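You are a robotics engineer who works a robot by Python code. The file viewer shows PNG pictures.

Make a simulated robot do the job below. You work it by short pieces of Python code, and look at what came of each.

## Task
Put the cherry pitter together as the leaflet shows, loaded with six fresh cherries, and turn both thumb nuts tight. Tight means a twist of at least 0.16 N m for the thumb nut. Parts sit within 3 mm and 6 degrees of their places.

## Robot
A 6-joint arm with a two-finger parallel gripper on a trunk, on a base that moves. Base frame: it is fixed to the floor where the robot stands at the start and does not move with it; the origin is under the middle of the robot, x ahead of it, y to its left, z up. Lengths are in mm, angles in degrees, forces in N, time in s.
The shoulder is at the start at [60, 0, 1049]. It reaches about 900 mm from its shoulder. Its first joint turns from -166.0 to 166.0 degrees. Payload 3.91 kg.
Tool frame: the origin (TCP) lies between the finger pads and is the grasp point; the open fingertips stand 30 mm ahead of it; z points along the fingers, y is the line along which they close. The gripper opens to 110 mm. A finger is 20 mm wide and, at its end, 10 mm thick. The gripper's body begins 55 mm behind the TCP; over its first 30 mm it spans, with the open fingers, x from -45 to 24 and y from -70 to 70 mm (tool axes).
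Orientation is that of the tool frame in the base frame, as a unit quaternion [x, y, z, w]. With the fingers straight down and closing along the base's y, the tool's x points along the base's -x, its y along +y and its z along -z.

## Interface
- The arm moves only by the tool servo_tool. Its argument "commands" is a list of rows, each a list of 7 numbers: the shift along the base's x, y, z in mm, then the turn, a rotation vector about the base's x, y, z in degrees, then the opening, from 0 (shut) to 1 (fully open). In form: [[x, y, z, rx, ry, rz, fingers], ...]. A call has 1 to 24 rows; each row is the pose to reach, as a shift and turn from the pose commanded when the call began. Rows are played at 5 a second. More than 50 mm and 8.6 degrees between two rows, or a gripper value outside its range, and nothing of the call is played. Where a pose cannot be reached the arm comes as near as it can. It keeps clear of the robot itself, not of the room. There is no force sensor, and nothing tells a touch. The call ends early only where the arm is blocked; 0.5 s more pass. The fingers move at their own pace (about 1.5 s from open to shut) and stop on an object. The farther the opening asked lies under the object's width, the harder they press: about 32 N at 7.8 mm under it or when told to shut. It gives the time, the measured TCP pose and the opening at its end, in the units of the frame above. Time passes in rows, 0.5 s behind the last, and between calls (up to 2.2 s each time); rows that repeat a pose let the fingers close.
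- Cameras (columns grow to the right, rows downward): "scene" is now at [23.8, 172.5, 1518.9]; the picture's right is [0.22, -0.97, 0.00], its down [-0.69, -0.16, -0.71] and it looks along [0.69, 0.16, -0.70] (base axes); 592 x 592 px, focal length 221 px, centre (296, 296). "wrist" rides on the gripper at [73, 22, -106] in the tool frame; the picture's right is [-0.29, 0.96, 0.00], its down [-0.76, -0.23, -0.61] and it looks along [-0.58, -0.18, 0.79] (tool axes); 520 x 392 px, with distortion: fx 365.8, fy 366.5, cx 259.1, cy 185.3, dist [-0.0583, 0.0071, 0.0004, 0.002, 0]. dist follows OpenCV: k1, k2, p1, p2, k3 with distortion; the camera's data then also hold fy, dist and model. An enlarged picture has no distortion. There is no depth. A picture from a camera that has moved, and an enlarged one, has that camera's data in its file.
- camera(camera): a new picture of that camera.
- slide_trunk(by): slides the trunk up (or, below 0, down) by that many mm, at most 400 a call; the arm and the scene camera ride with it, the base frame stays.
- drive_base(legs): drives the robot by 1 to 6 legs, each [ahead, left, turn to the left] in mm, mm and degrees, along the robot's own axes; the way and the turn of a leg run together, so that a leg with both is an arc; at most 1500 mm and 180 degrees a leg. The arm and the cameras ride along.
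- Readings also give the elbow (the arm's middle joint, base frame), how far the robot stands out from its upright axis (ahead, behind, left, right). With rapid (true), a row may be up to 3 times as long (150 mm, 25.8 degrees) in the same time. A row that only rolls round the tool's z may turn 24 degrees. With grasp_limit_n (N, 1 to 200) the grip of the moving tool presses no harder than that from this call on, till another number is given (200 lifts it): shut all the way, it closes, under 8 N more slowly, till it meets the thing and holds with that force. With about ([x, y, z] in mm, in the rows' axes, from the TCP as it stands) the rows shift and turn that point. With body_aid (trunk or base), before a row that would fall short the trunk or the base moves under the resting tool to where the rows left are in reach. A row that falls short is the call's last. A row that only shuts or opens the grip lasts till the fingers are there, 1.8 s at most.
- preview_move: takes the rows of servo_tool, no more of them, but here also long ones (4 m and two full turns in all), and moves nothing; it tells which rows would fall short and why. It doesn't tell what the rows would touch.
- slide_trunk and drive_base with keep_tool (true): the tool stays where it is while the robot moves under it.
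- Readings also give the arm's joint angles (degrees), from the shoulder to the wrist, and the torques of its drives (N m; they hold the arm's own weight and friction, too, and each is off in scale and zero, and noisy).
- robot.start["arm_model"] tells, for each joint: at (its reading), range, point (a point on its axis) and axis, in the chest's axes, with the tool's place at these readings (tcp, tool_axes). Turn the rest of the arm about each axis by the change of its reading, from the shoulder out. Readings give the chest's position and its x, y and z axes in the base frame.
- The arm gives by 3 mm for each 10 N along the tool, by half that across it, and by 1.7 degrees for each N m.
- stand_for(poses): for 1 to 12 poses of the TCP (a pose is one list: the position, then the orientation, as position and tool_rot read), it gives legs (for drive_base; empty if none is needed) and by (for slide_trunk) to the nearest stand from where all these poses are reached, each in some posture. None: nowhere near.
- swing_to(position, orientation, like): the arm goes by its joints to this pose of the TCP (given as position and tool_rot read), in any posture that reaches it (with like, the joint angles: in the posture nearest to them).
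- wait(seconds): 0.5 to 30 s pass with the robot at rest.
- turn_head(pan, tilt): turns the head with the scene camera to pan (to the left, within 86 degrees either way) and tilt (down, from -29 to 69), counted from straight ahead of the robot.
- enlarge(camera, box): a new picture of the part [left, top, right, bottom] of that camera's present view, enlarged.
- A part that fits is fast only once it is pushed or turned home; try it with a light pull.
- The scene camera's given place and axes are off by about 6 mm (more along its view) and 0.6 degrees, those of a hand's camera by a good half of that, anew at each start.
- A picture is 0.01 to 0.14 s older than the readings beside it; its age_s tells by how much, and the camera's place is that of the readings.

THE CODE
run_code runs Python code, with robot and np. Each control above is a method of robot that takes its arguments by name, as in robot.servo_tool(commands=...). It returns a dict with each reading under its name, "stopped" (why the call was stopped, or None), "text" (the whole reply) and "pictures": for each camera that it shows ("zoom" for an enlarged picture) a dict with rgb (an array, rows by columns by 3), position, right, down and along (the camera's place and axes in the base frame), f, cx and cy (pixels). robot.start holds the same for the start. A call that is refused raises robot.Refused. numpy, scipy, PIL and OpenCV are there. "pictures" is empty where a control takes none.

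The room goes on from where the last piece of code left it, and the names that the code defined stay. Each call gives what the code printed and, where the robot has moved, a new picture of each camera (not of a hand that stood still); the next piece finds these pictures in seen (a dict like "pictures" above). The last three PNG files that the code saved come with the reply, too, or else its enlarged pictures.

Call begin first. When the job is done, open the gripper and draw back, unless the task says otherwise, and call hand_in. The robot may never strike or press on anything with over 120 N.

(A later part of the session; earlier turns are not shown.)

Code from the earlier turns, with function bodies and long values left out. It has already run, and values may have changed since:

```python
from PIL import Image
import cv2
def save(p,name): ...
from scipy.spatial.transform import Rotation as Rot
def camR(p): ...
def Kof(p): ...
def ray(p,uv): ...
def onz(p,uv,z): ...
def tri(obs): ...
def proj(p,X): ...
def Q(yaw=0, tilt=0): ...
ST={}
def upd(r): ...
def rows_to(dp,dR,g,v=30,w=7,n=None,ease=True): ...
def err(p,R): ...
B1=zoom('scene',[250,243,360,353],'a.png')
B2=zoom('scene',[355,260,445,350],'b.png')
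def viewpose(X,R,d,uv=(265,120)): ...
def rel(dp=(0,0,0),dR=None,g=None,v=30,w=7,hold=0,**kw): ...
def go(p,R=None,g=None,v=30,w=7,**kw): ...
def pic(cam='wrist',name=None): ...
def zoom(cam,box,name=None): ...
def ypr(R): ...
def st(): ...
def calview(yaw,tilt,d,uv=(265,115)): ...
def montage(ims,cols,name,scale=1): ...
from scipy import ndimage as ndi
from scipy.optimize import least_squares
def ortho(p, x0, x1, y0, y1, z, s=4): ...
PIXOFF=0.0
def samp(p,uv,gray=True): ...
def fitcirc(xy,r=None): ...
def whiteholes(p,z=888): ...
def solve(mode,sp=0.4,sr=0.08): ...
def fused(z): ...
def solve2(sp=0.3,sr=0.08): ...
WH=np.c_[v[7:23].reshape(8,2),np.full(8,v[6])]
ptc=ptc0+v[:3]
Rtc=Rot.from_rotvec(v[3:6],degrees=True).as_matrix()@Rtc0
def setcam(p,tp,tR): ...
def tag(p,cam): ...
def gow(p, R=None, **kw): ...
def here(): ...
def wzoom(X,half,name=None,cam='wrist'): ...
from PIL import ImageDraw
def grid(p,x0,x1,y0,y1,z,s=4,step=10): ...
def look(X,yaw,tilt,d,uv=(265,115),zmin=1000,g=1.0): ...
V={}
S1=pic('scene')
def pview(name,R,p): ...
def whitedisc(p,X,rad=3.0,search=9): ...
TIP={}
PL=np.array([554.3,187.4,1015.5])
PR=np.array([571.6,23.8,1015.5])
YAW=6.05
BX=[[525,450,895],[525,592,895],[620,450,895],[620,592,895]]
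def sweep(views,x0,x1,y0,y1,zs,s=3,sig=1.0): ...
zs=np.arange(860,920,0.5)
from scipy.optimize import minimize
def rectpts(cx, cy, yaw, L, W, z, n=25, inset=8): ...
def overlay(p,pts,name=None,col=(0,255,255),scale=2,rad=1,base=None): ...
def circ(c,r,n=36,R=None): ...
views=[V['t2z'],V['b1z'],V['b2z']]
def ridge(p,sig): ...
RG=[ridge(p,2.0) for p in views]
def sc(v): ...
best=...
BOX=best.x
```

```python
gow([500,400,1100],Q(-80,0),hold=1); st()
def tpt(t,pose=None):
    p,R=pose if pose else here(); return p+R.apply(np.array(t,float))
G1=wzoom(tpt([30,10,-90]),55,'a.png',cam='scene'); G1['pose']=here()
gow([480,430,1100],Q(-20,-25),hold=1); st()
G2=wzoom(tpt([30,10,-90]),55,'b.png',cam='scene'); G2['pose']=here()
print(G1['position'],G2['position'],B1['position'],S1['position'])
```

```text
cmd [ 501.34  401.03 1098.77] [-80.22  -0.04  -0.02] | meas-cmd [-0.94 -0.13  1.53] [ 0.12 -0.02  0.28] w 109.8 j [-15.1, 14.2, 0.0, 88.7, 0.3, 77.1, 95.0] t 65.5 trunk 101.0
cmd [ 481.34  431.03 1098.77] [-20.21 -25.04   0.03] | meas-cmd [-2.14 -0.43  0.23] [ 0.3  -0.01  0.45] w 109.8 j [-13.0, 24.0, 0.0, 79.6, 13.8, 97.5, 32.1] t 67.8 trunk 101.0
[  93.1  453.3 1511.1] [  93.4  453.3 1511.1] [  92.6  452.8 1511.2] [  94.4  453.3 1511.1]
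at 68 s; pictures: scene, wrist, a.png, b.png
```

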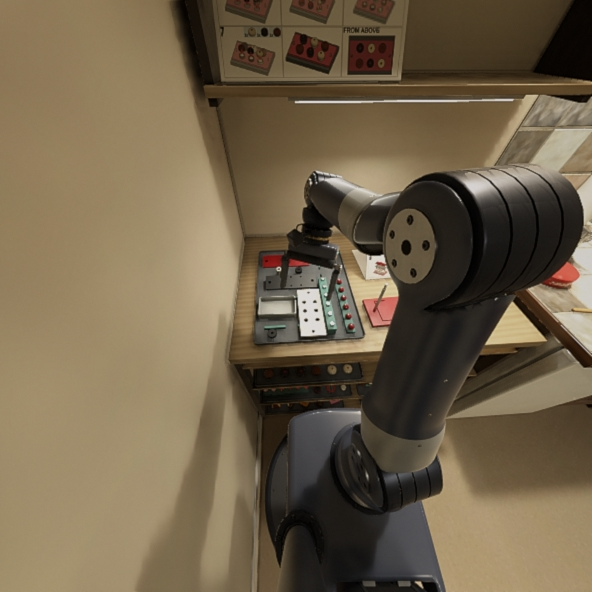

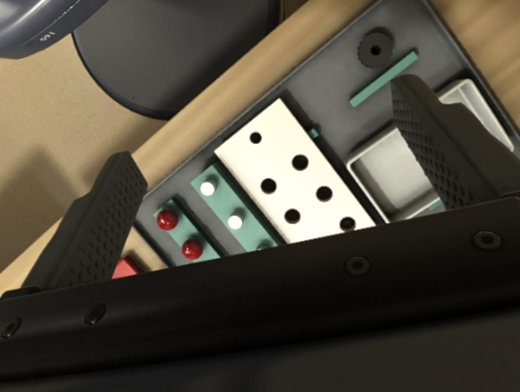

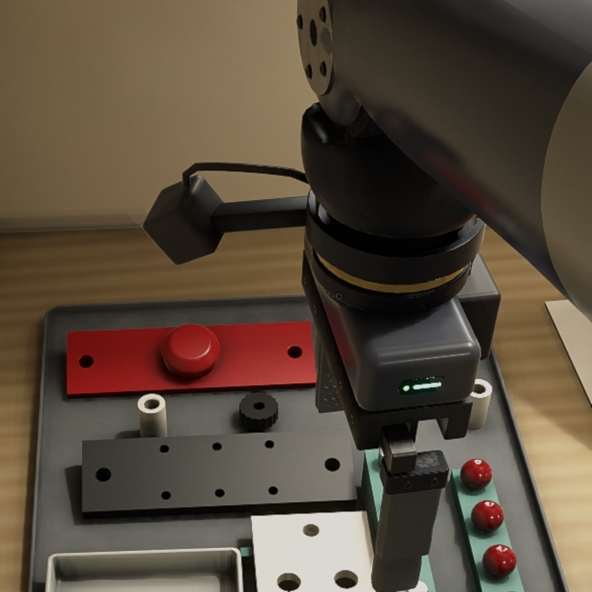

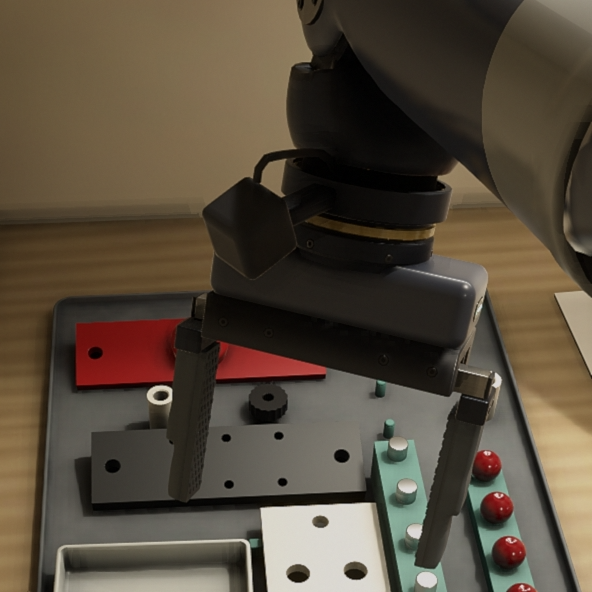

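```python
d=whiteholes(B1,884.3); print(len(d),[np.round(c[:2],1).tolist() for c,r,e in d])
SO=[]
for c,r,e in d:
    k=np.argmin(np.linalg.norm(WH-c,axis=1)); SO.append((B1,proj(B1,c)[0],WH[k],1.0))
def crop(p,c,h,k):
    im=p['rgb']; x,y=int(c[0]),int(c[1]); im=cv2.copyMakeBorder(im,h,h,h,h,cv2.BORDER_CONSTANT)
    return cv2.resize(im[y:y+2*h,x:x+2*h],None,fx=k,fy=k,interpolation=cv2.INTER_CUBIC)
montage([crop(B2,(205,157),20,10),crop(B2,(546,130),20,10),crop(B2,(124,338),20,10),crop(B2,(421,311),20,10)],2,'a.png')
```

```text
5 [[637.3, 407.4], [593.7, 385.3], [591.4, 423.9], [555.0, 382.9], [552.6, 421.6]]
at 68 s; pictures: a.png
```

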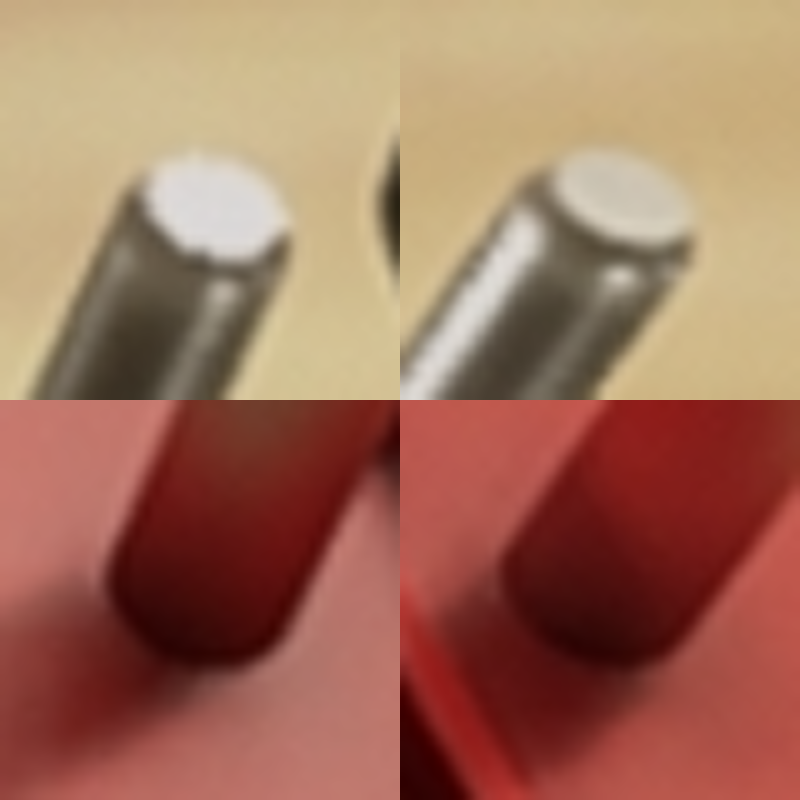

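```python
ZB=876.8
SO+=[(B2,(206.15,156.95),PL,1),(B2,(547.75,129.15),PR,1),(B2,(123.85,337.05),np.r_[PL[:2],ZB],.4),(B2,(420.25,309.55),np.r_[PR[:2],ZB],.4),(B1,(340,474),WH[7],.4)]
Sp0=np.array(B1['position']).copy(); SR0=camR(B1)
def sres(v):
    o=Sp0+v[:3]; M=Rot.from_rotvec(v[3:6],degrees=True).as_matrix()@SR0; out=[]
    for p,uv,X,w in SO:
        c=(X-o)@M; out+=list(w*(np.array([p['cx'],p['cy']])+p['f']*c[:2]/c[2]-uv)/0.6)
    return np.r_[out,v[:3]/8,v[3:]/0.7]
s=least_squares(sres,np.zeros(6)); print(s.x,np.round(s.fun*0.6,1))
SPOS=Sp0+s.x[:3]; SROT=Rot.from_rotvec(s.x[3:6],degrees=True).as_matrix()@SR0
def setscene(p):
    p['position']=SPOS.copy(); p['right'],p['down'],p['along']=SROT.T; return p
def tag(p,cam):
    p['tp']=ST['p'].copy(); p['tR']=ST['R']; p['cp']=ST['cp'].copy(); p['cR']=ST['cR']; p['cam']=cam; p['j']=ST['j']; p['w']=ST['w']
    p['raw']={k:p[k] for k in('position','right','down','along')}; p['pose']=here()
    if cam=='wrist': setcam(p,*fused(p))
    else: setscene(p)
    return p
for p in (B1,B2,G1,G2,S1): setscene(p)
def boxpts(lo,hi,n=8):
    lo=np.array(lo,float);hi=np.array(hi,float);out=[]
    for ax in range(3):
        o=[a for a in range(3) if a!=ax]
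        for i in (0,1):
            for j in (0,1):
                for t in np.linspace(0,1,n):
                    q=np.zeros(3);q[ax]=lo[ax]+t*(hi[ax]-lo[ax]);q[o[0]]=(lo,hi)[i][o[0]];q[o[1]]=(lo,hi)[j][o[1]];out.append(q)
    return np.array(out)
camcube=ptc+boxpts([-13,-13,-26],[13,13,0])@Rtc.T
hand=np.r_[camcube,boxpts([-45,-70,-85],[24,70,-55],12),boxpts([-10,55,0],[10,65,30],5),boxpts([-10,-65,0],[10,-55,30],5)]
overlay(G1,tpt(hand,G1['pose']),'a.png',scale=2,rad=1.5);overlay(G2,tpt(hand,G2['pose']),'b.png',scale=2,rad=1.5)
```

```text
[  9.1    8.15 -12.64  -0.19   0.08  -0.23] [-0.1 -0.3  0.2 -0.  -0.   0.1  0.3  0.1  0.2  0.2 -0.5 -0.3  0.3  0.2
 -0.5 -0.2 -0.2  0.2  0.   0.2  0.7  0.6 -0.9 -0.2  0.1 -0.2]
at 68 s; pictures: a.png, b.png
```

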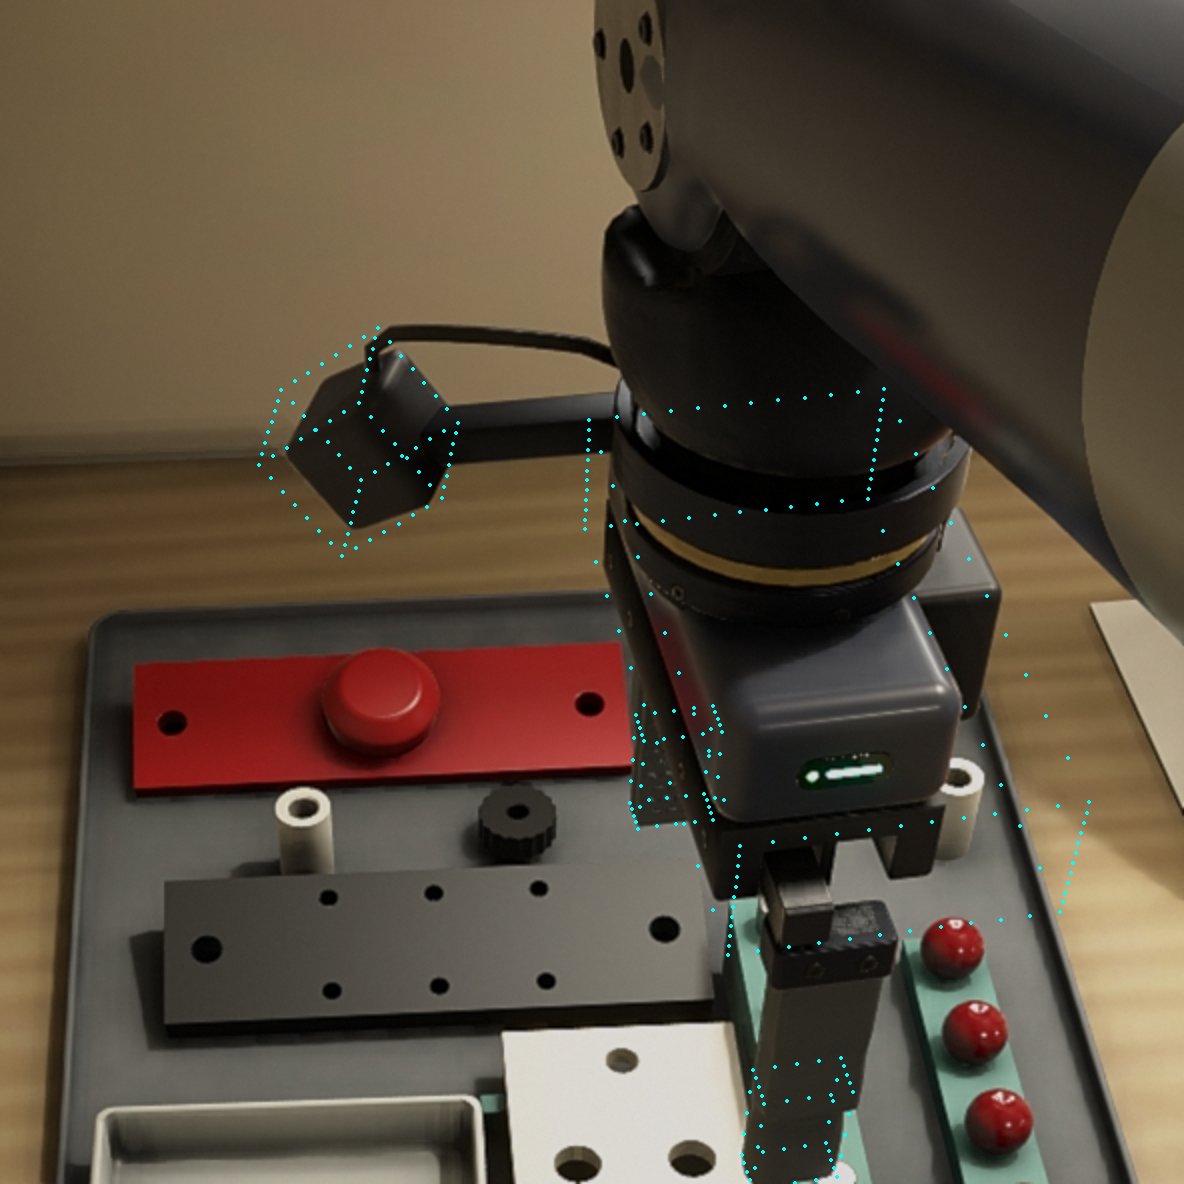

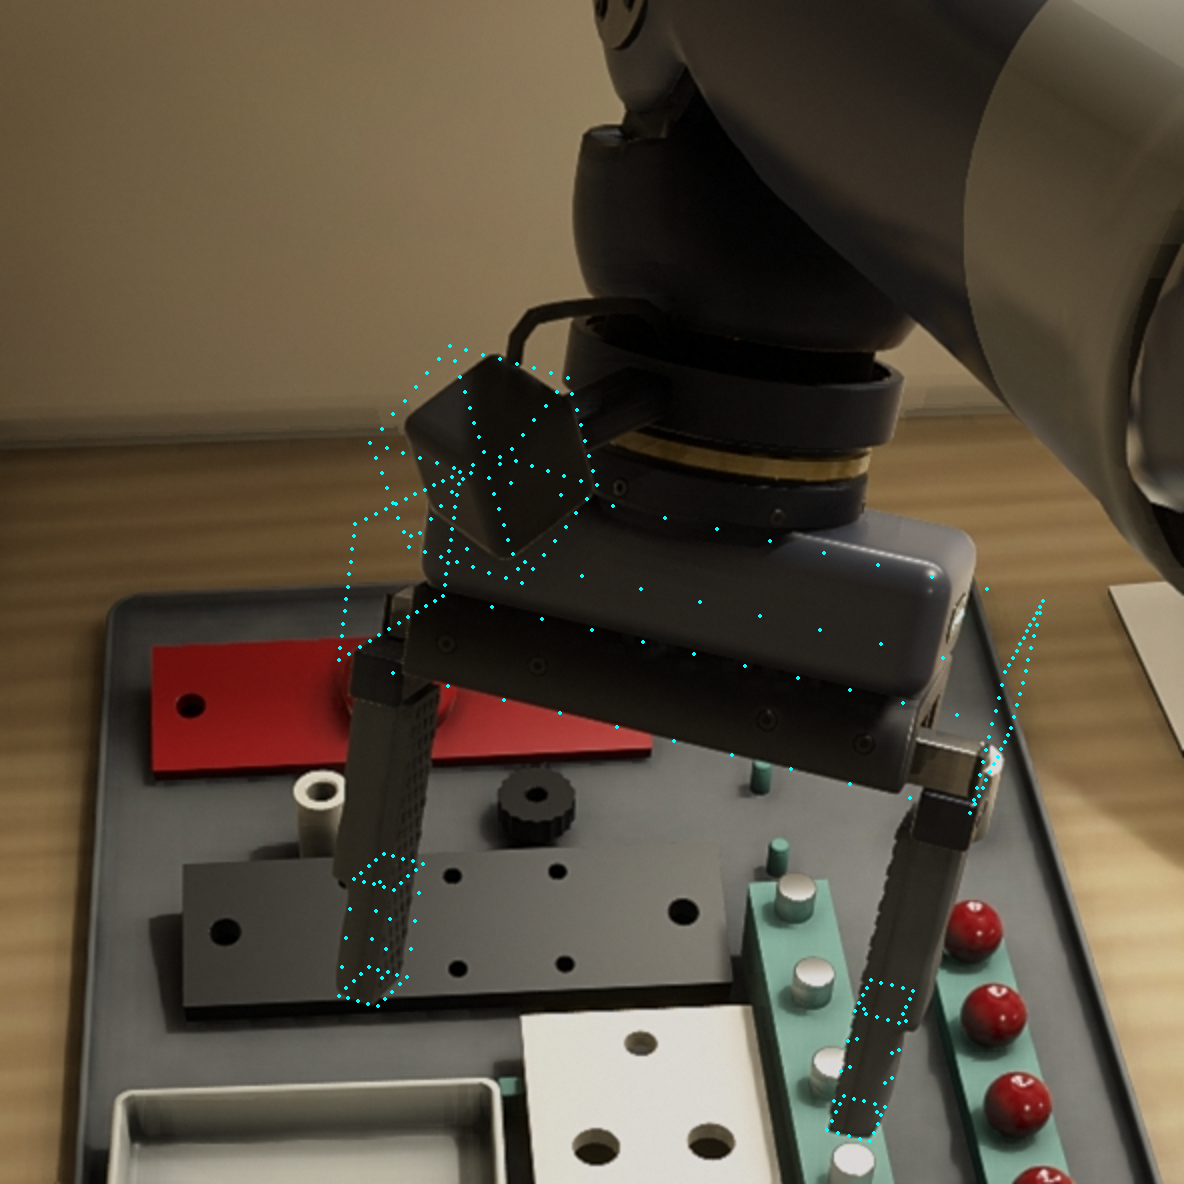

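```python
gow([520,440,1060],Q(0,0))
def tcam(p):  # picture with the camera expressed in the tool frame
    q=dict(p); q['position']=ptc.copy(); q['right'],q['down'],q['along']=Rtc.T; return q
FZ=[]
ims=[]
for g in (0.0,0.2):
    rel(g=g,hold=2); st()
    z=wzoom(tpt([0,0,15]),60); FZ.append(z); w=ST['w']/2
    pts=np.r_[boxpts([-10,w,0],[10,w+10,30],7),boxpts([-10,-w-10,0],[10,-w,30],7)]
    ims.append(overlay(tcam(z),pts,scale=2,rad=1.2))
save(ims[0],'a.png');save(ims[1],'b.png')
```

```text
cmd [ 521.34  441.03 1058.77] [-0.22 -0.03  0.04] | meas-cmd [-0.84 -0.53  0.13] [-0.04  0.31  0.22] w 0.0 j [-19.8, 21.2, 0.0, 87.2, 0.1, 71.8, 19.7] t 71.4 trunk 101.0
cmd [ 521.34  441.03 1058.77] [-0.22 -0.03  0.04] | meas-cmd [-2.74 -0.93  1.23] [-0.04  0.31  0.22] w 22.0 j [-19.8, 21.2, 0.0, 87.2, 0.1, 71.9, 19.7] t 72.6 trunk 101.0
at 73 s; pictures: scene, wrist, a.png, b.png
```

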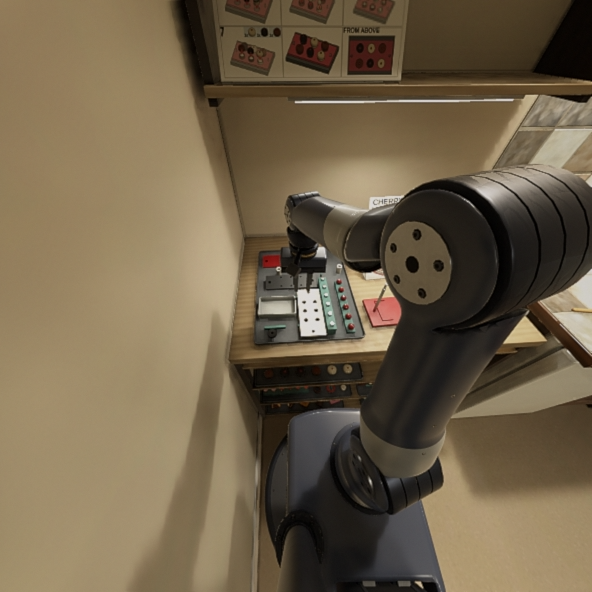

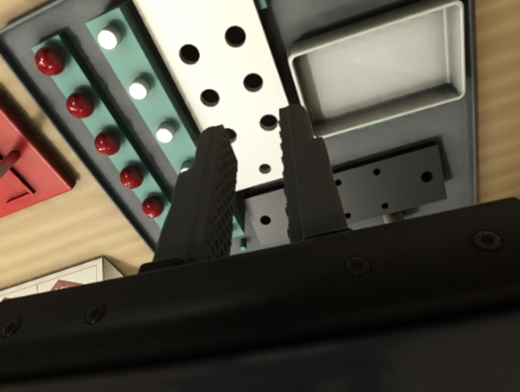

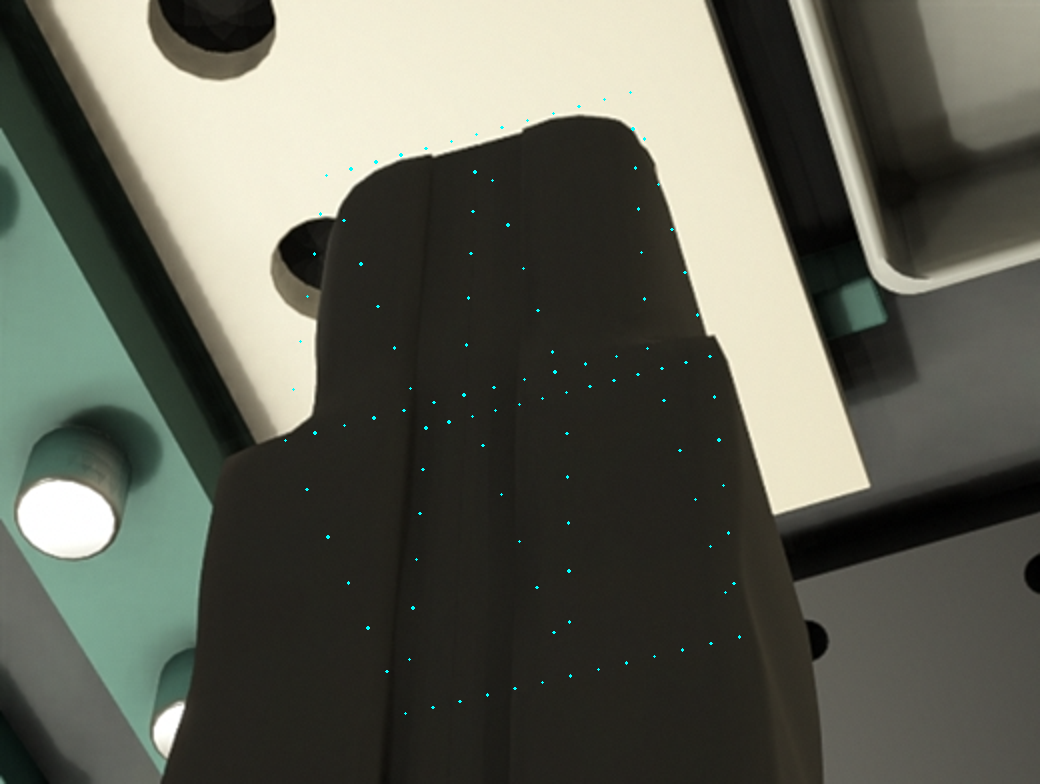

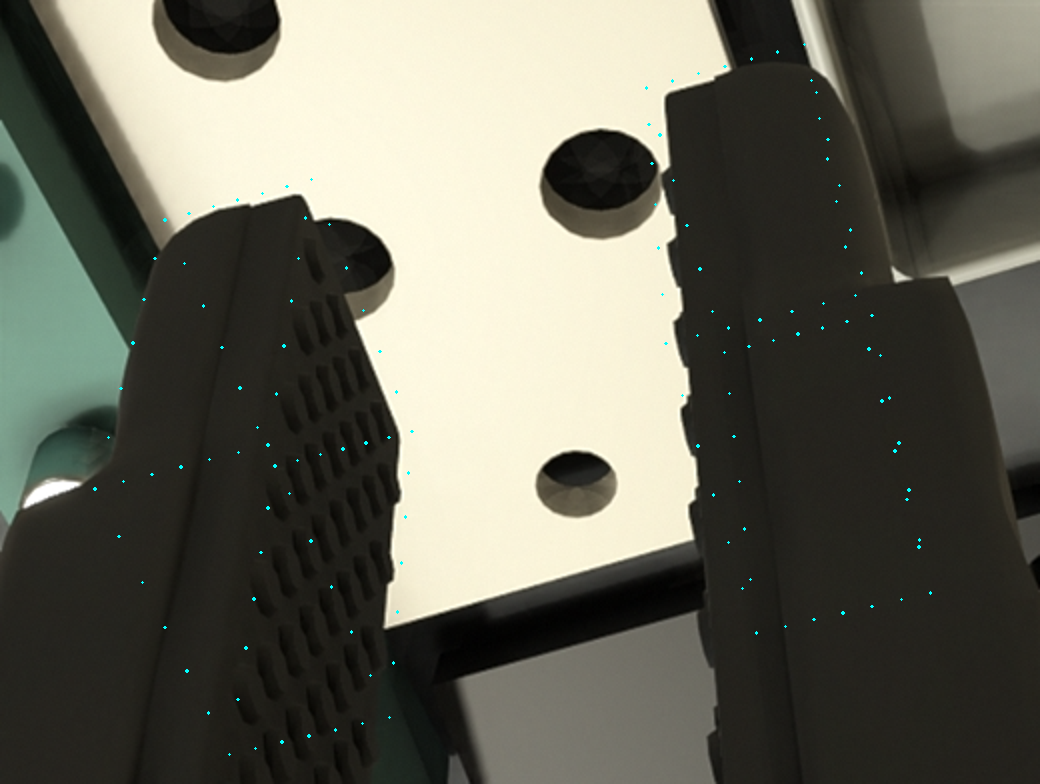

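```python
Rb=Q(92.47,0)
gow([572.2,522.4,1000],Rb,g=98/110); gow([572.2,522.4,945],Rb,hold=1); st()
f=pic('wrist')
overlay(f,rectpts(*BOX),'a.png',scale=2)
```

```text
cmd [573.54 523.43 943.77] [92.25  0.04  0.03] | meas-cmd [-0.54 -0.13  1.43] [-0.2   0.13  0.34] w 98.3 j [-26.8, 41.2, 0.0, 78.6, -0.1, 60.4, -65.7] t 76.8 trunk 101.0
at 77 s; pictures: scene, wrist, a.png
```

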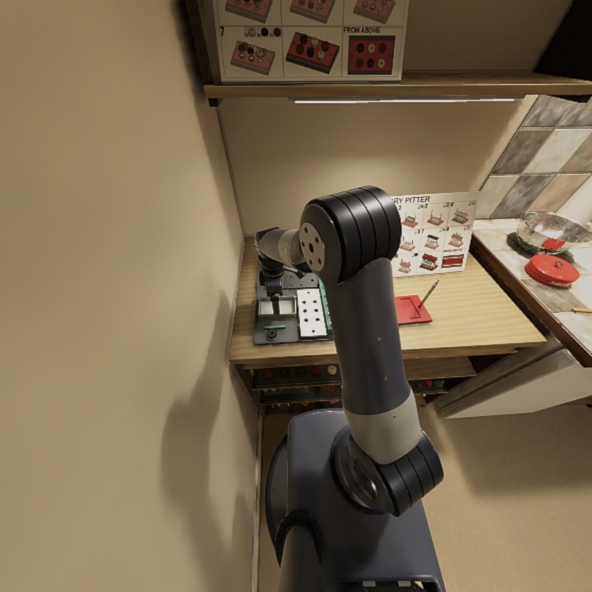

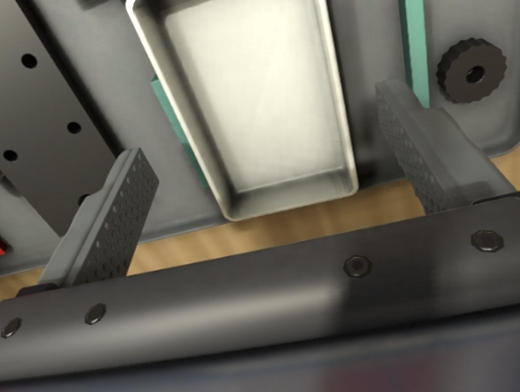

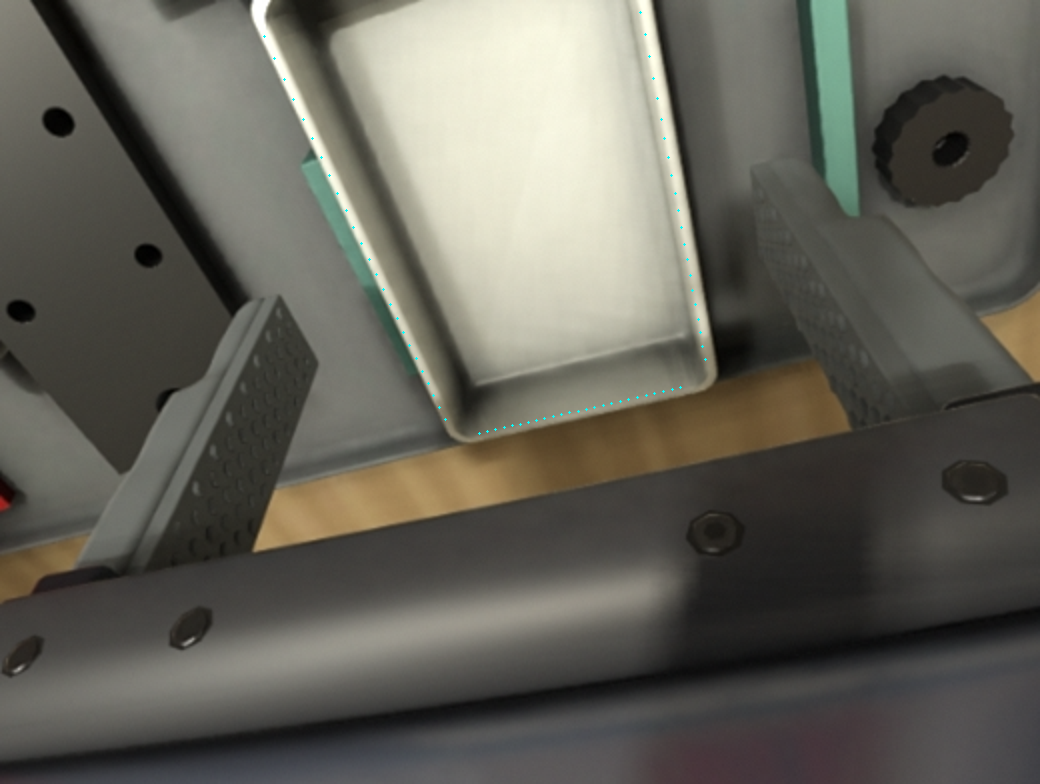

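```python
gow([572.2,522.4,908.5],Rb,v=15,hold=1); st()
rel(g=0.0,hold=2,grasp_limit_n=15); st()
H0=pic('wrist')
rel([0,0,30],v=12); rel([0,0,40]); st()
H1=pic('wrist')
bt=rectpts(0,0,90,125.5,75.5,18.2)
overlay(tcam(H1),bt,'a.png',scale=2)
```

```text
cmd [573.54 523.43 907.27] [92.25  0.04  0.03] | meas-cmd [-1.34 -0.93  0.73] [-0.2   0.13  0.34] w 98.3 j [-26.8, 44.6, 0.0, 80.2, -0.1, 55.3, -65.7] t 77.8 trunk 101.0
cmd [573.54 523.43 907.27] [92.25  0.04  0.03] | meas-cmd [-0.74 -1.03  1.33] [-0.05  0.29  0.34] w 77.3 j [-26.7, 44.6, 0.0, 79.9, 0.2, 55.6, -66.0] t 79.7 trunk 101.0
cmd [573.54 523.43 977.27] [92.25  0.04  0.03] | meas-cmd [-2.24 -0.63  1.13] [-0.04  0.13  0.34] w 77.3 j [-26.7, 38.1, 0.0, 77.0, 0.1, 65.0, -65.8] t 81.5 trunk 101.0
at 81 s; pictures: scene, wrist, a.png
```

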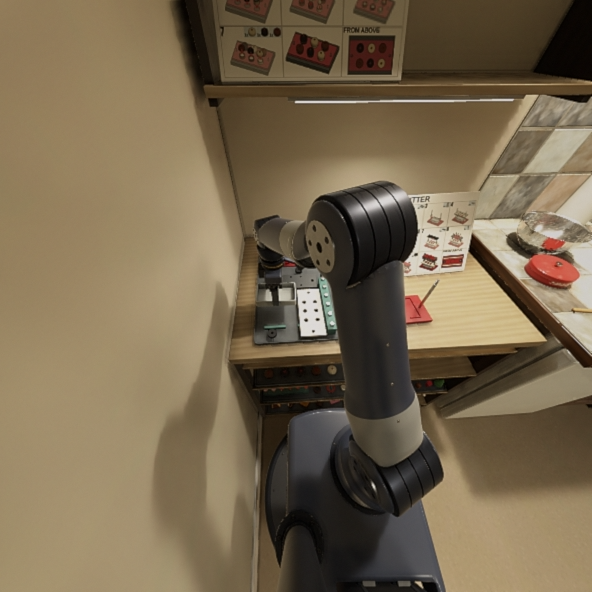

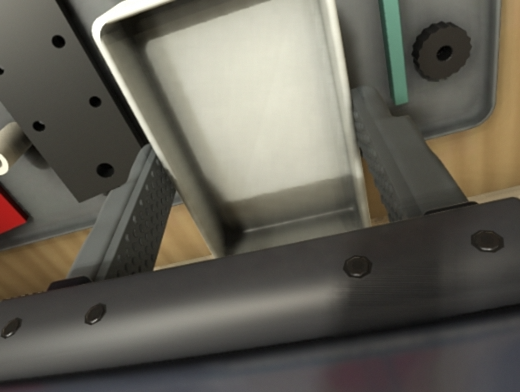

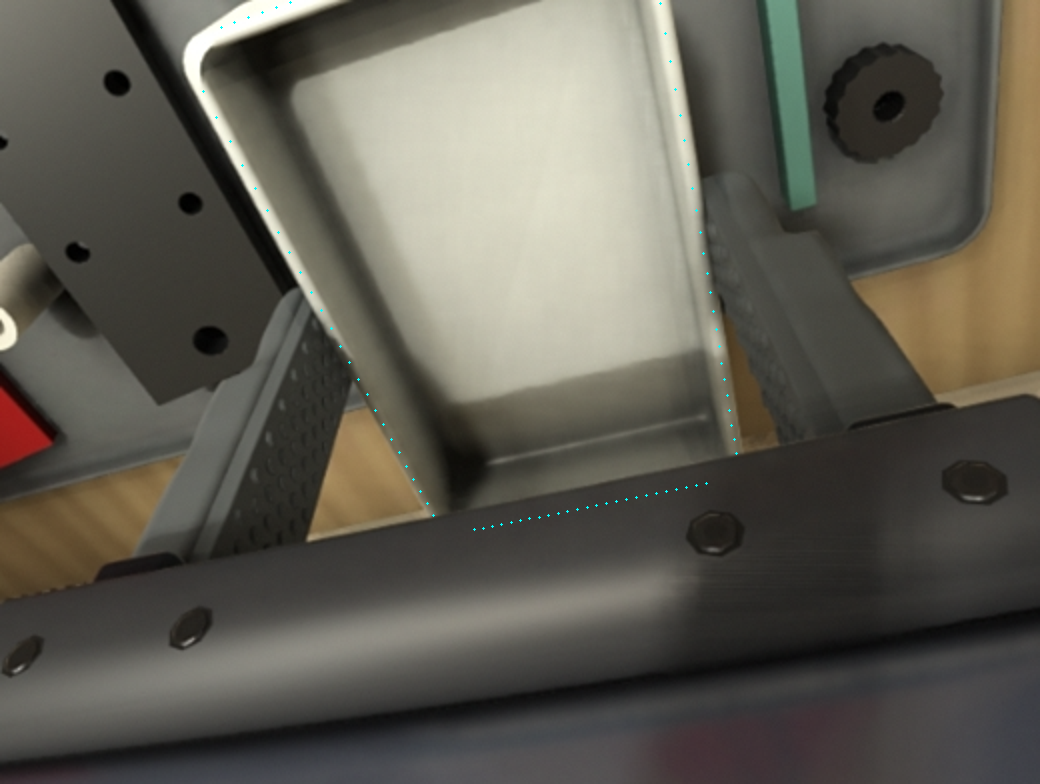

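```python
gow([572.2,522.4,1085],Rb)
Rp=Q(90+YAW,0)
gow([563,105.7,1085],Rp); st()
gow([563,105.7,960],Rp,v=20); st()
gow([563,105.7,928],Rp,v=12,hold=1); st()
z=wzoom([563,105.7,900],42,cam='scene')
o=overlay(z,rectpts(563,105.7,YAW,125.5,75.5,928-18.2),scale=2,rad=1)
overlay(z,rectpts(563,105.7,YAW,133,83,881),'a.png',scale=2,rad=1,col=(255,255,0),base=o)
```

```text
cmd [ 564.34  106.73 1083.77] [95.83  0.04  0.02] | meas-cmd [-1.34 -1.73  0.63] [0.2  0.06 0.25] w 77.3 j [24.3, 28.7, 0.0, 72.1, 0.1, 79.2, -120.6] t 86.7 trunk 101.0
cmd [564.34 106.73 958.77] [95.83  0.04  0.02] | meas-cmd [-1.54 -0.03  0.63] [0.2  0.06 0.25] w 77.3 j [24.2, 37.0, 0.0, 82.8, 0.1, 60.2, -120.5] t 88.5 trunk 101.0
cmd [564.34 106.73 926.77] [95.83  0.04  0.02] | meas-cmd [-2.04 -1.13  1.53] [0.2  0.06 0.25] w 77.3 j [24.2, 40.0, 0.0, 84.3, 0.1, 55.7, -120.5] t 89.5 trunk 101.0
at 90 s; pictures: scene, wrist, a.png
```

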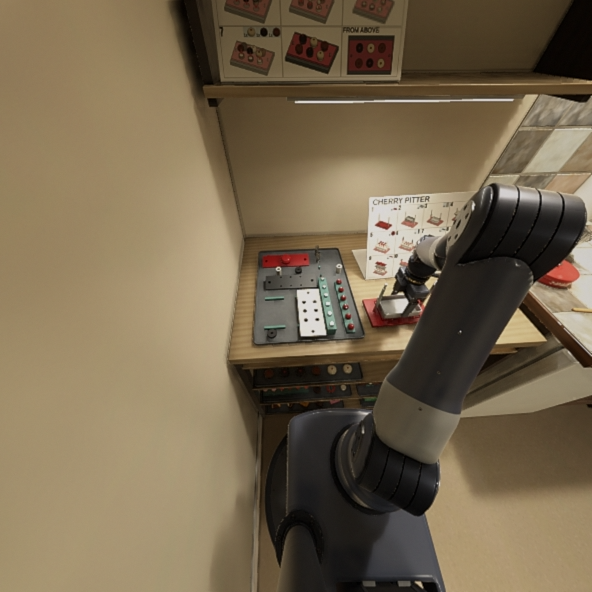

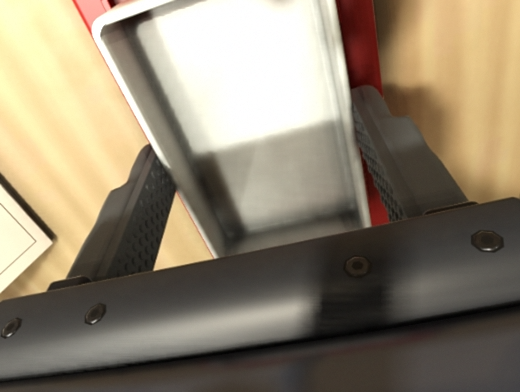

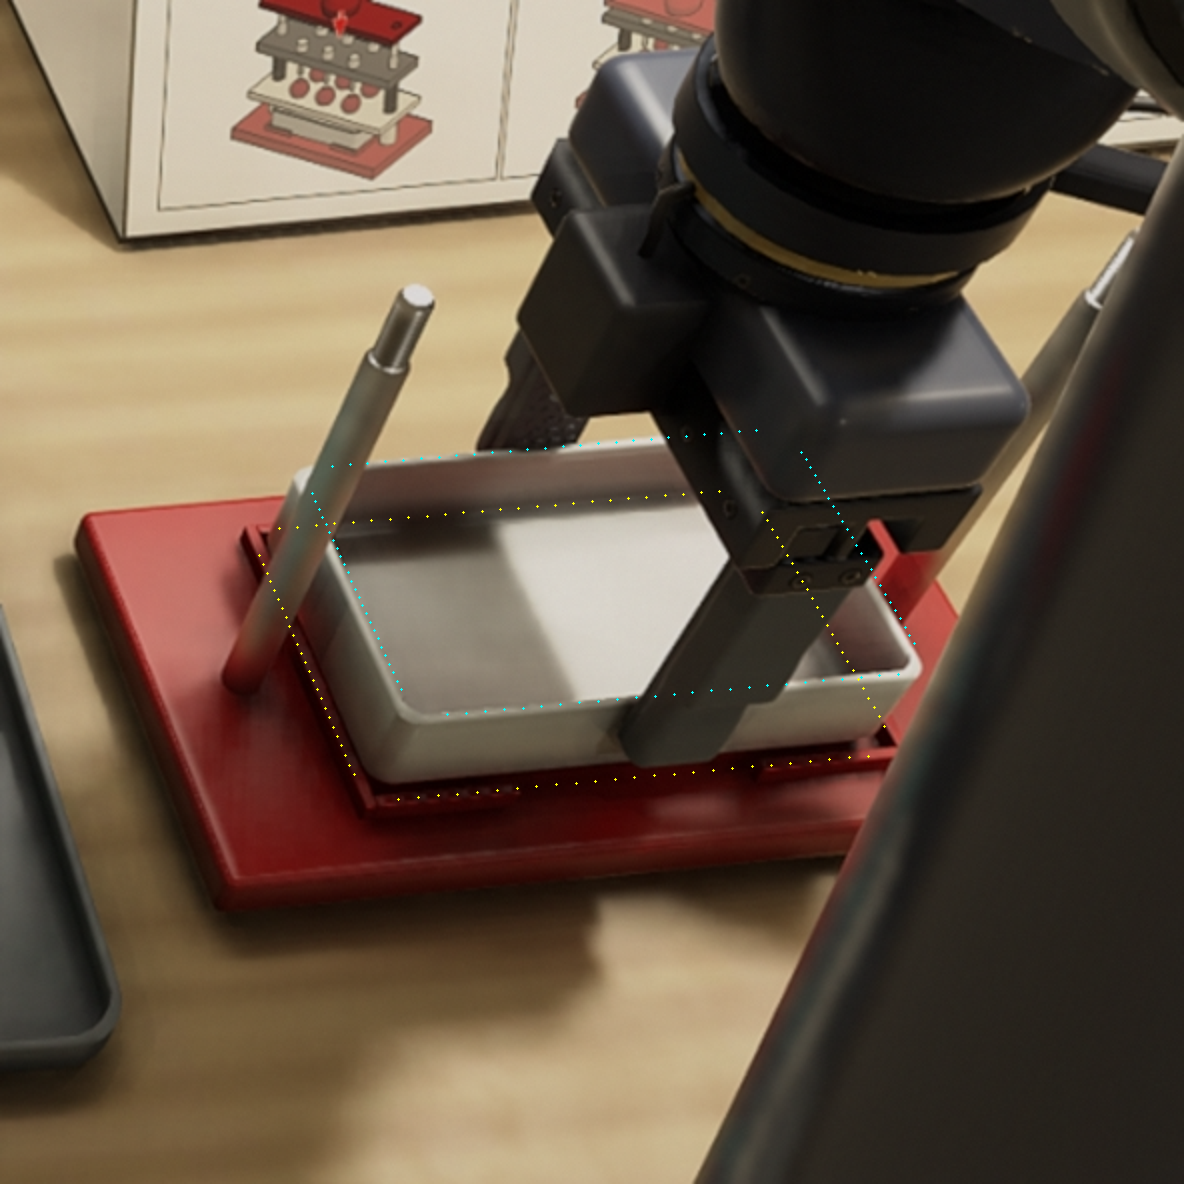

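```python
gow([563,105.3,919],Rp,v=3,hold=1); st()
z=wzoom([563,105.7,900],42,cam='scene')
o=overlay(z,rectpts(563,105.7,YAW,125.5,75.5,900.8),scale=2,rad=1)
overlay(z,rectpts(563,105.7,YAW,133,83,881),'a.png',scale=2,rad=1,col=(255,255,0),base=o)
H2=pic('wrist'); overlay(tcam(H2),bt,'b.png',scale=2)
```

```text
cmd [564.34 106.33 917.77] [95.83  0.04  0.02] | meas-cmd [-0.84 -0.63  6.53] [0.2  0.06 0.33] w 77.3 j [24.3, 40.6, 0.0, 84.1, 0.1, 55.4, -120.6] t 90.6 trunk 101.0
at 91 s; pictures: scene, wrist, a.png, b.png
```

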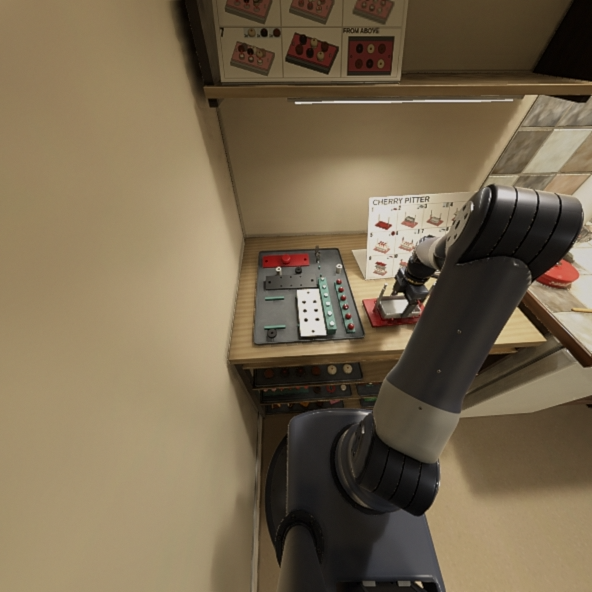

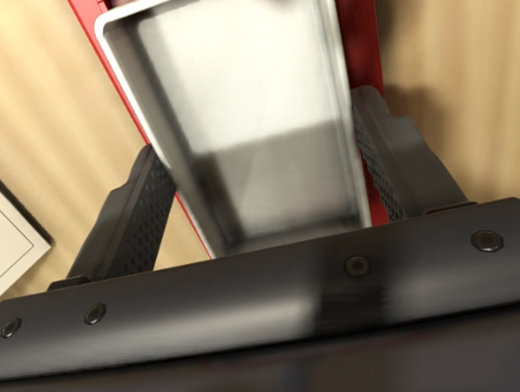

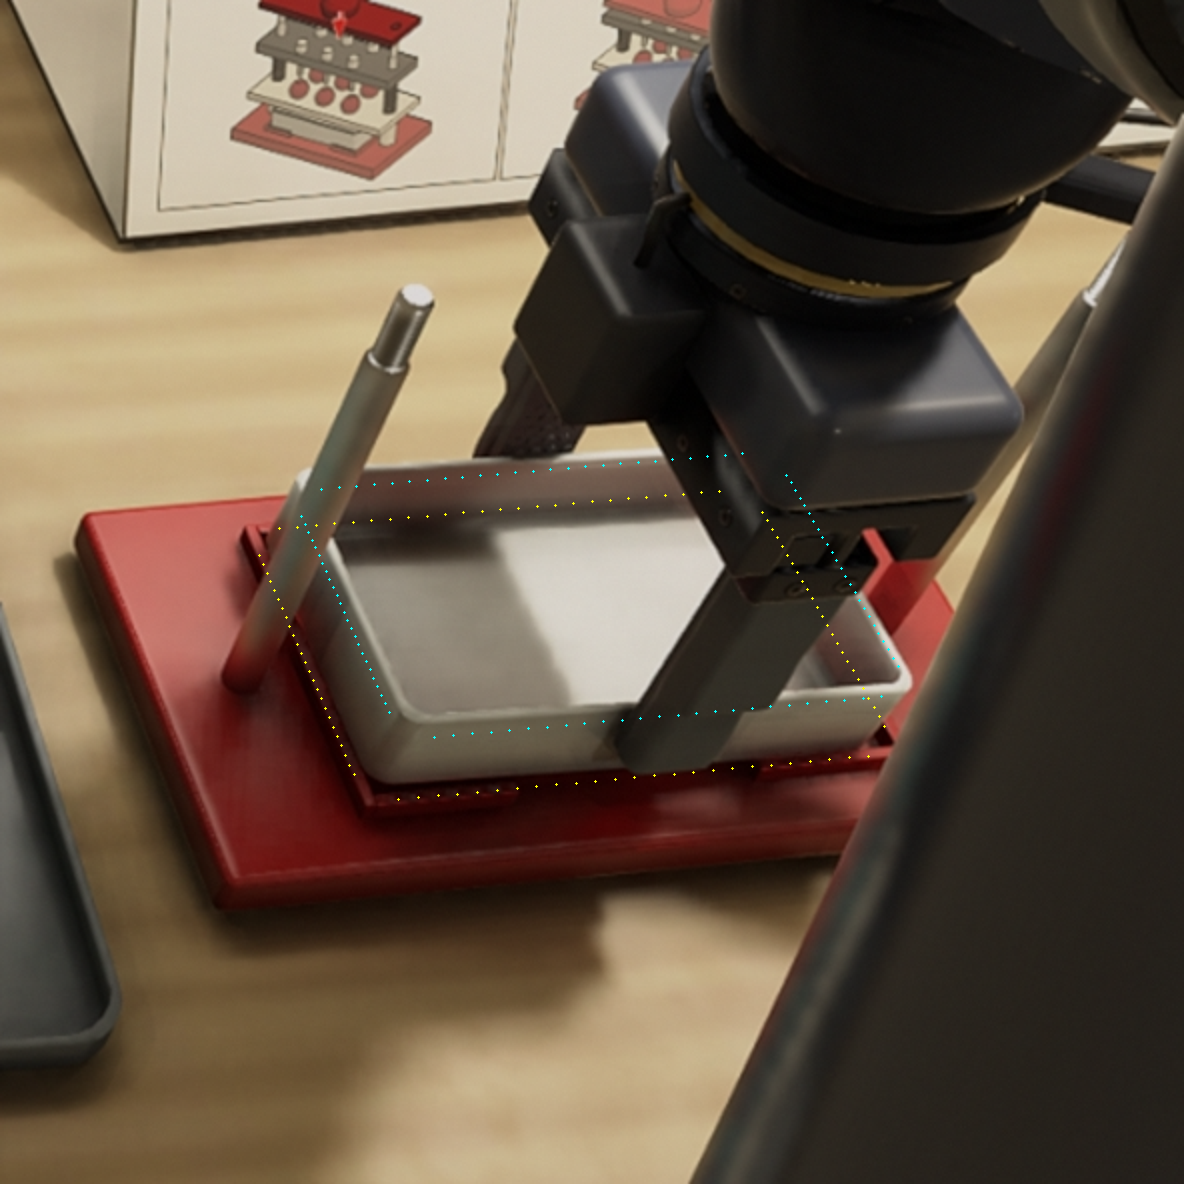

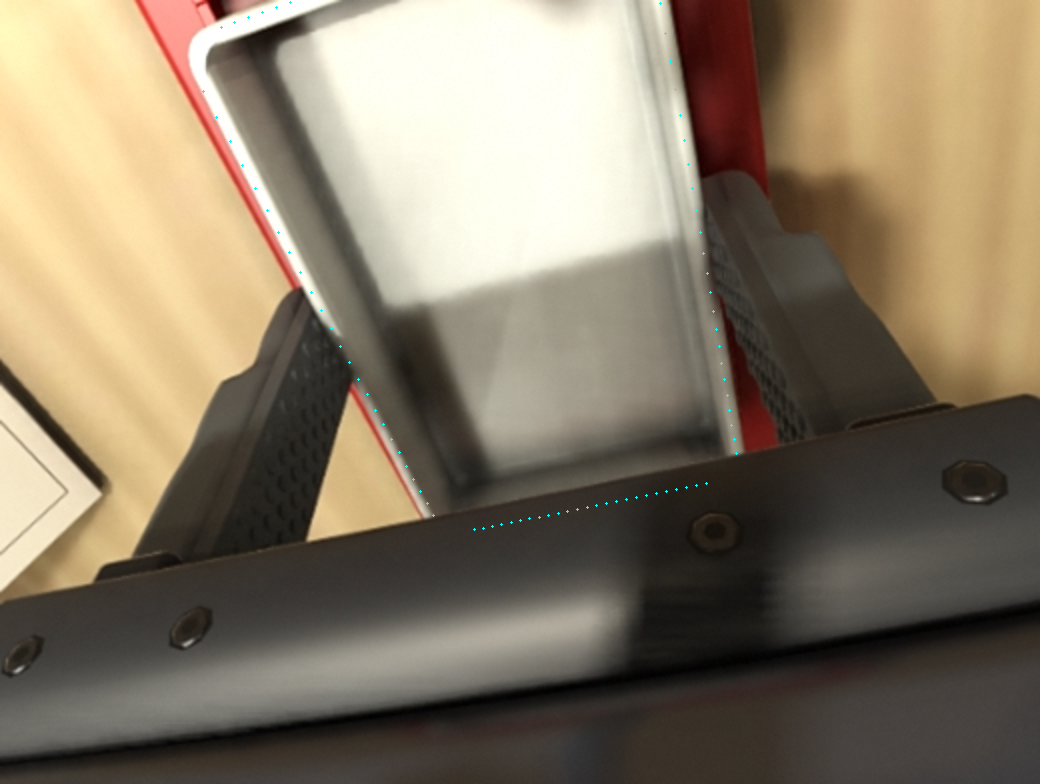

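```python
gow([563,105.3,924],Rp,v=3,hold=1); st()
z1=wzoom([530,165,885],14,cam='scene'); z2=wzoom([535,45,885],14,cam='scene'); z3=wzoom([595,172,890],14,cam='scene')
z4=zoom('wrist',[70,0,200,98]); z5=zoom('wrist',[290,0,420,98])
montage([z1,z2,z3],3,'a.png',0.8); montage([z4,z5],2,'b.png')
```

```text
cmd [564.34 106.33 922.77] [95.83  0.04  0.02] | meas-cmd [-0.84 -0.63  1.53] [0.2  0.06 0.25] w 77.3 j [24.3, 40.4, 0.0, 84.3, 0.1, 55.3, -120.6] t 91.3 trunk 101.0
at 91 s; pictures: scene, wrist, a.png, b.png
```

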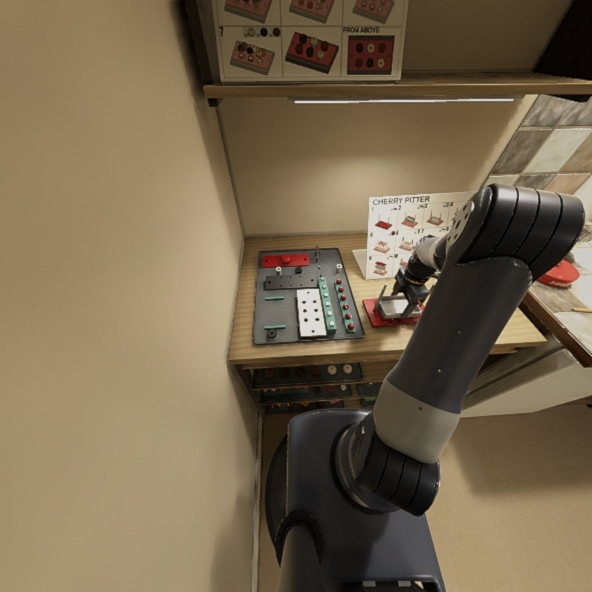

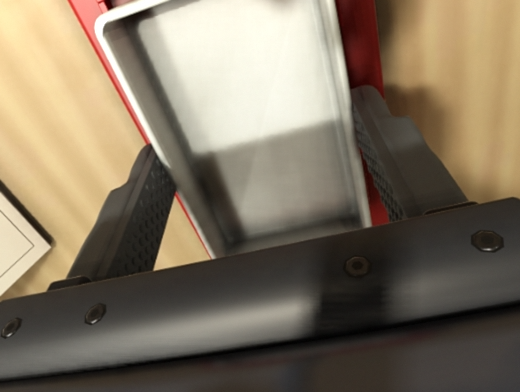

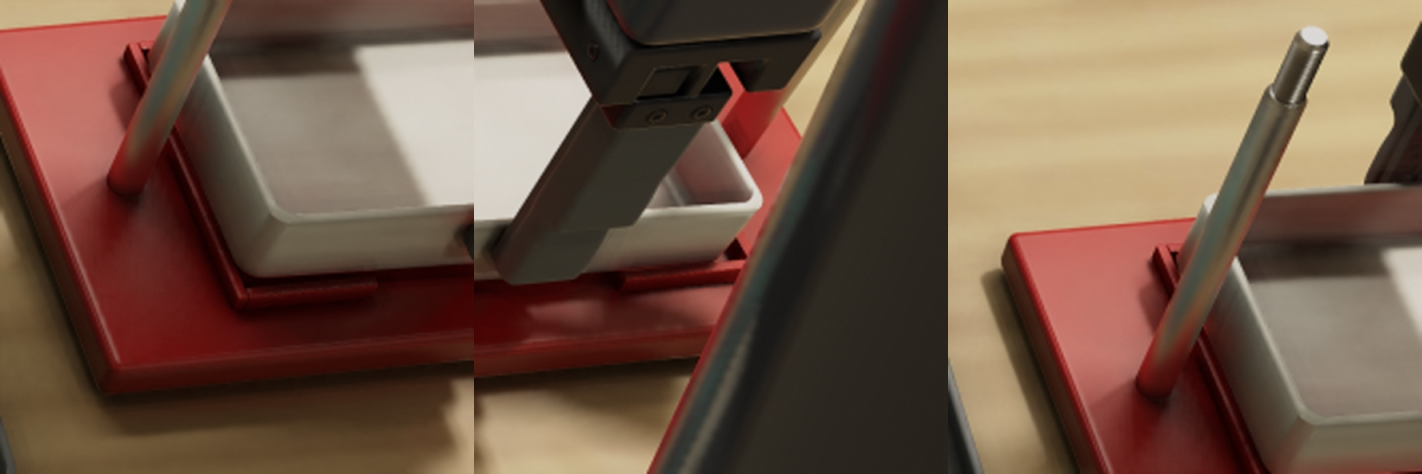

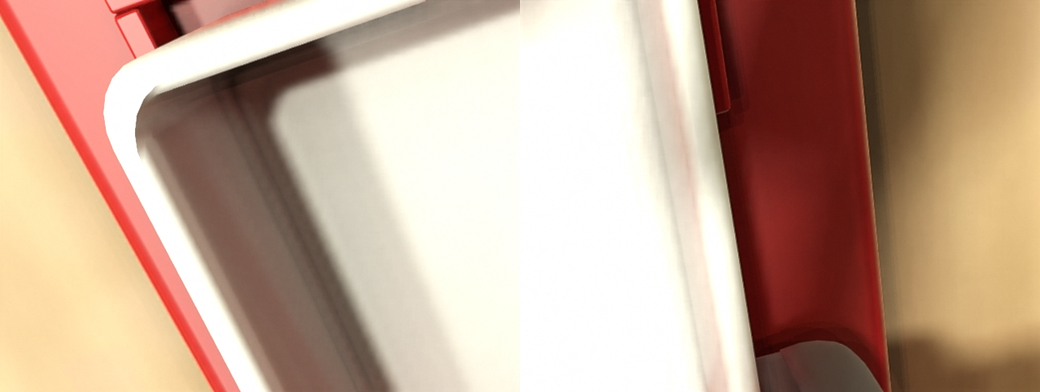

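```python
gow([563.2,103.7,925],Rp,v=1,hold=1); st()
gow([563.2,103.7,921],Rp,v=1.5,hold=1); st()
z=wzoom([563,105.7,900],42,cam='scene')
overlay(z,rectpts(563,105.7,YAW,125.5,75.5,903.3),'a.png',scale=2,rad=1)
```

```text
cmd [564.54 104.73 923.77] [95.83  0.04  0.02] | meas-cmd [-0.54 -0.73  0.13] [0.2  0.06 0.25] w 77.3 j [24.4, 40.5, 0.0, 84.1, 0.1, 55.4, -120.6] t 92.0 trunk 101.0
cmd [564.54 104.73 919.77] [95.83  0.04  0.02] | meas-cmd [-0.94 -0.93  2.83] [-0.36 -0.05  0.49] w 77.3 j [24.4, 40.7, 0.0, 84.3, -0.2, 54.9, -120.5] t 92.9 trunk 101.0
at 93 s; pictures: scene, wrist, a.png
```

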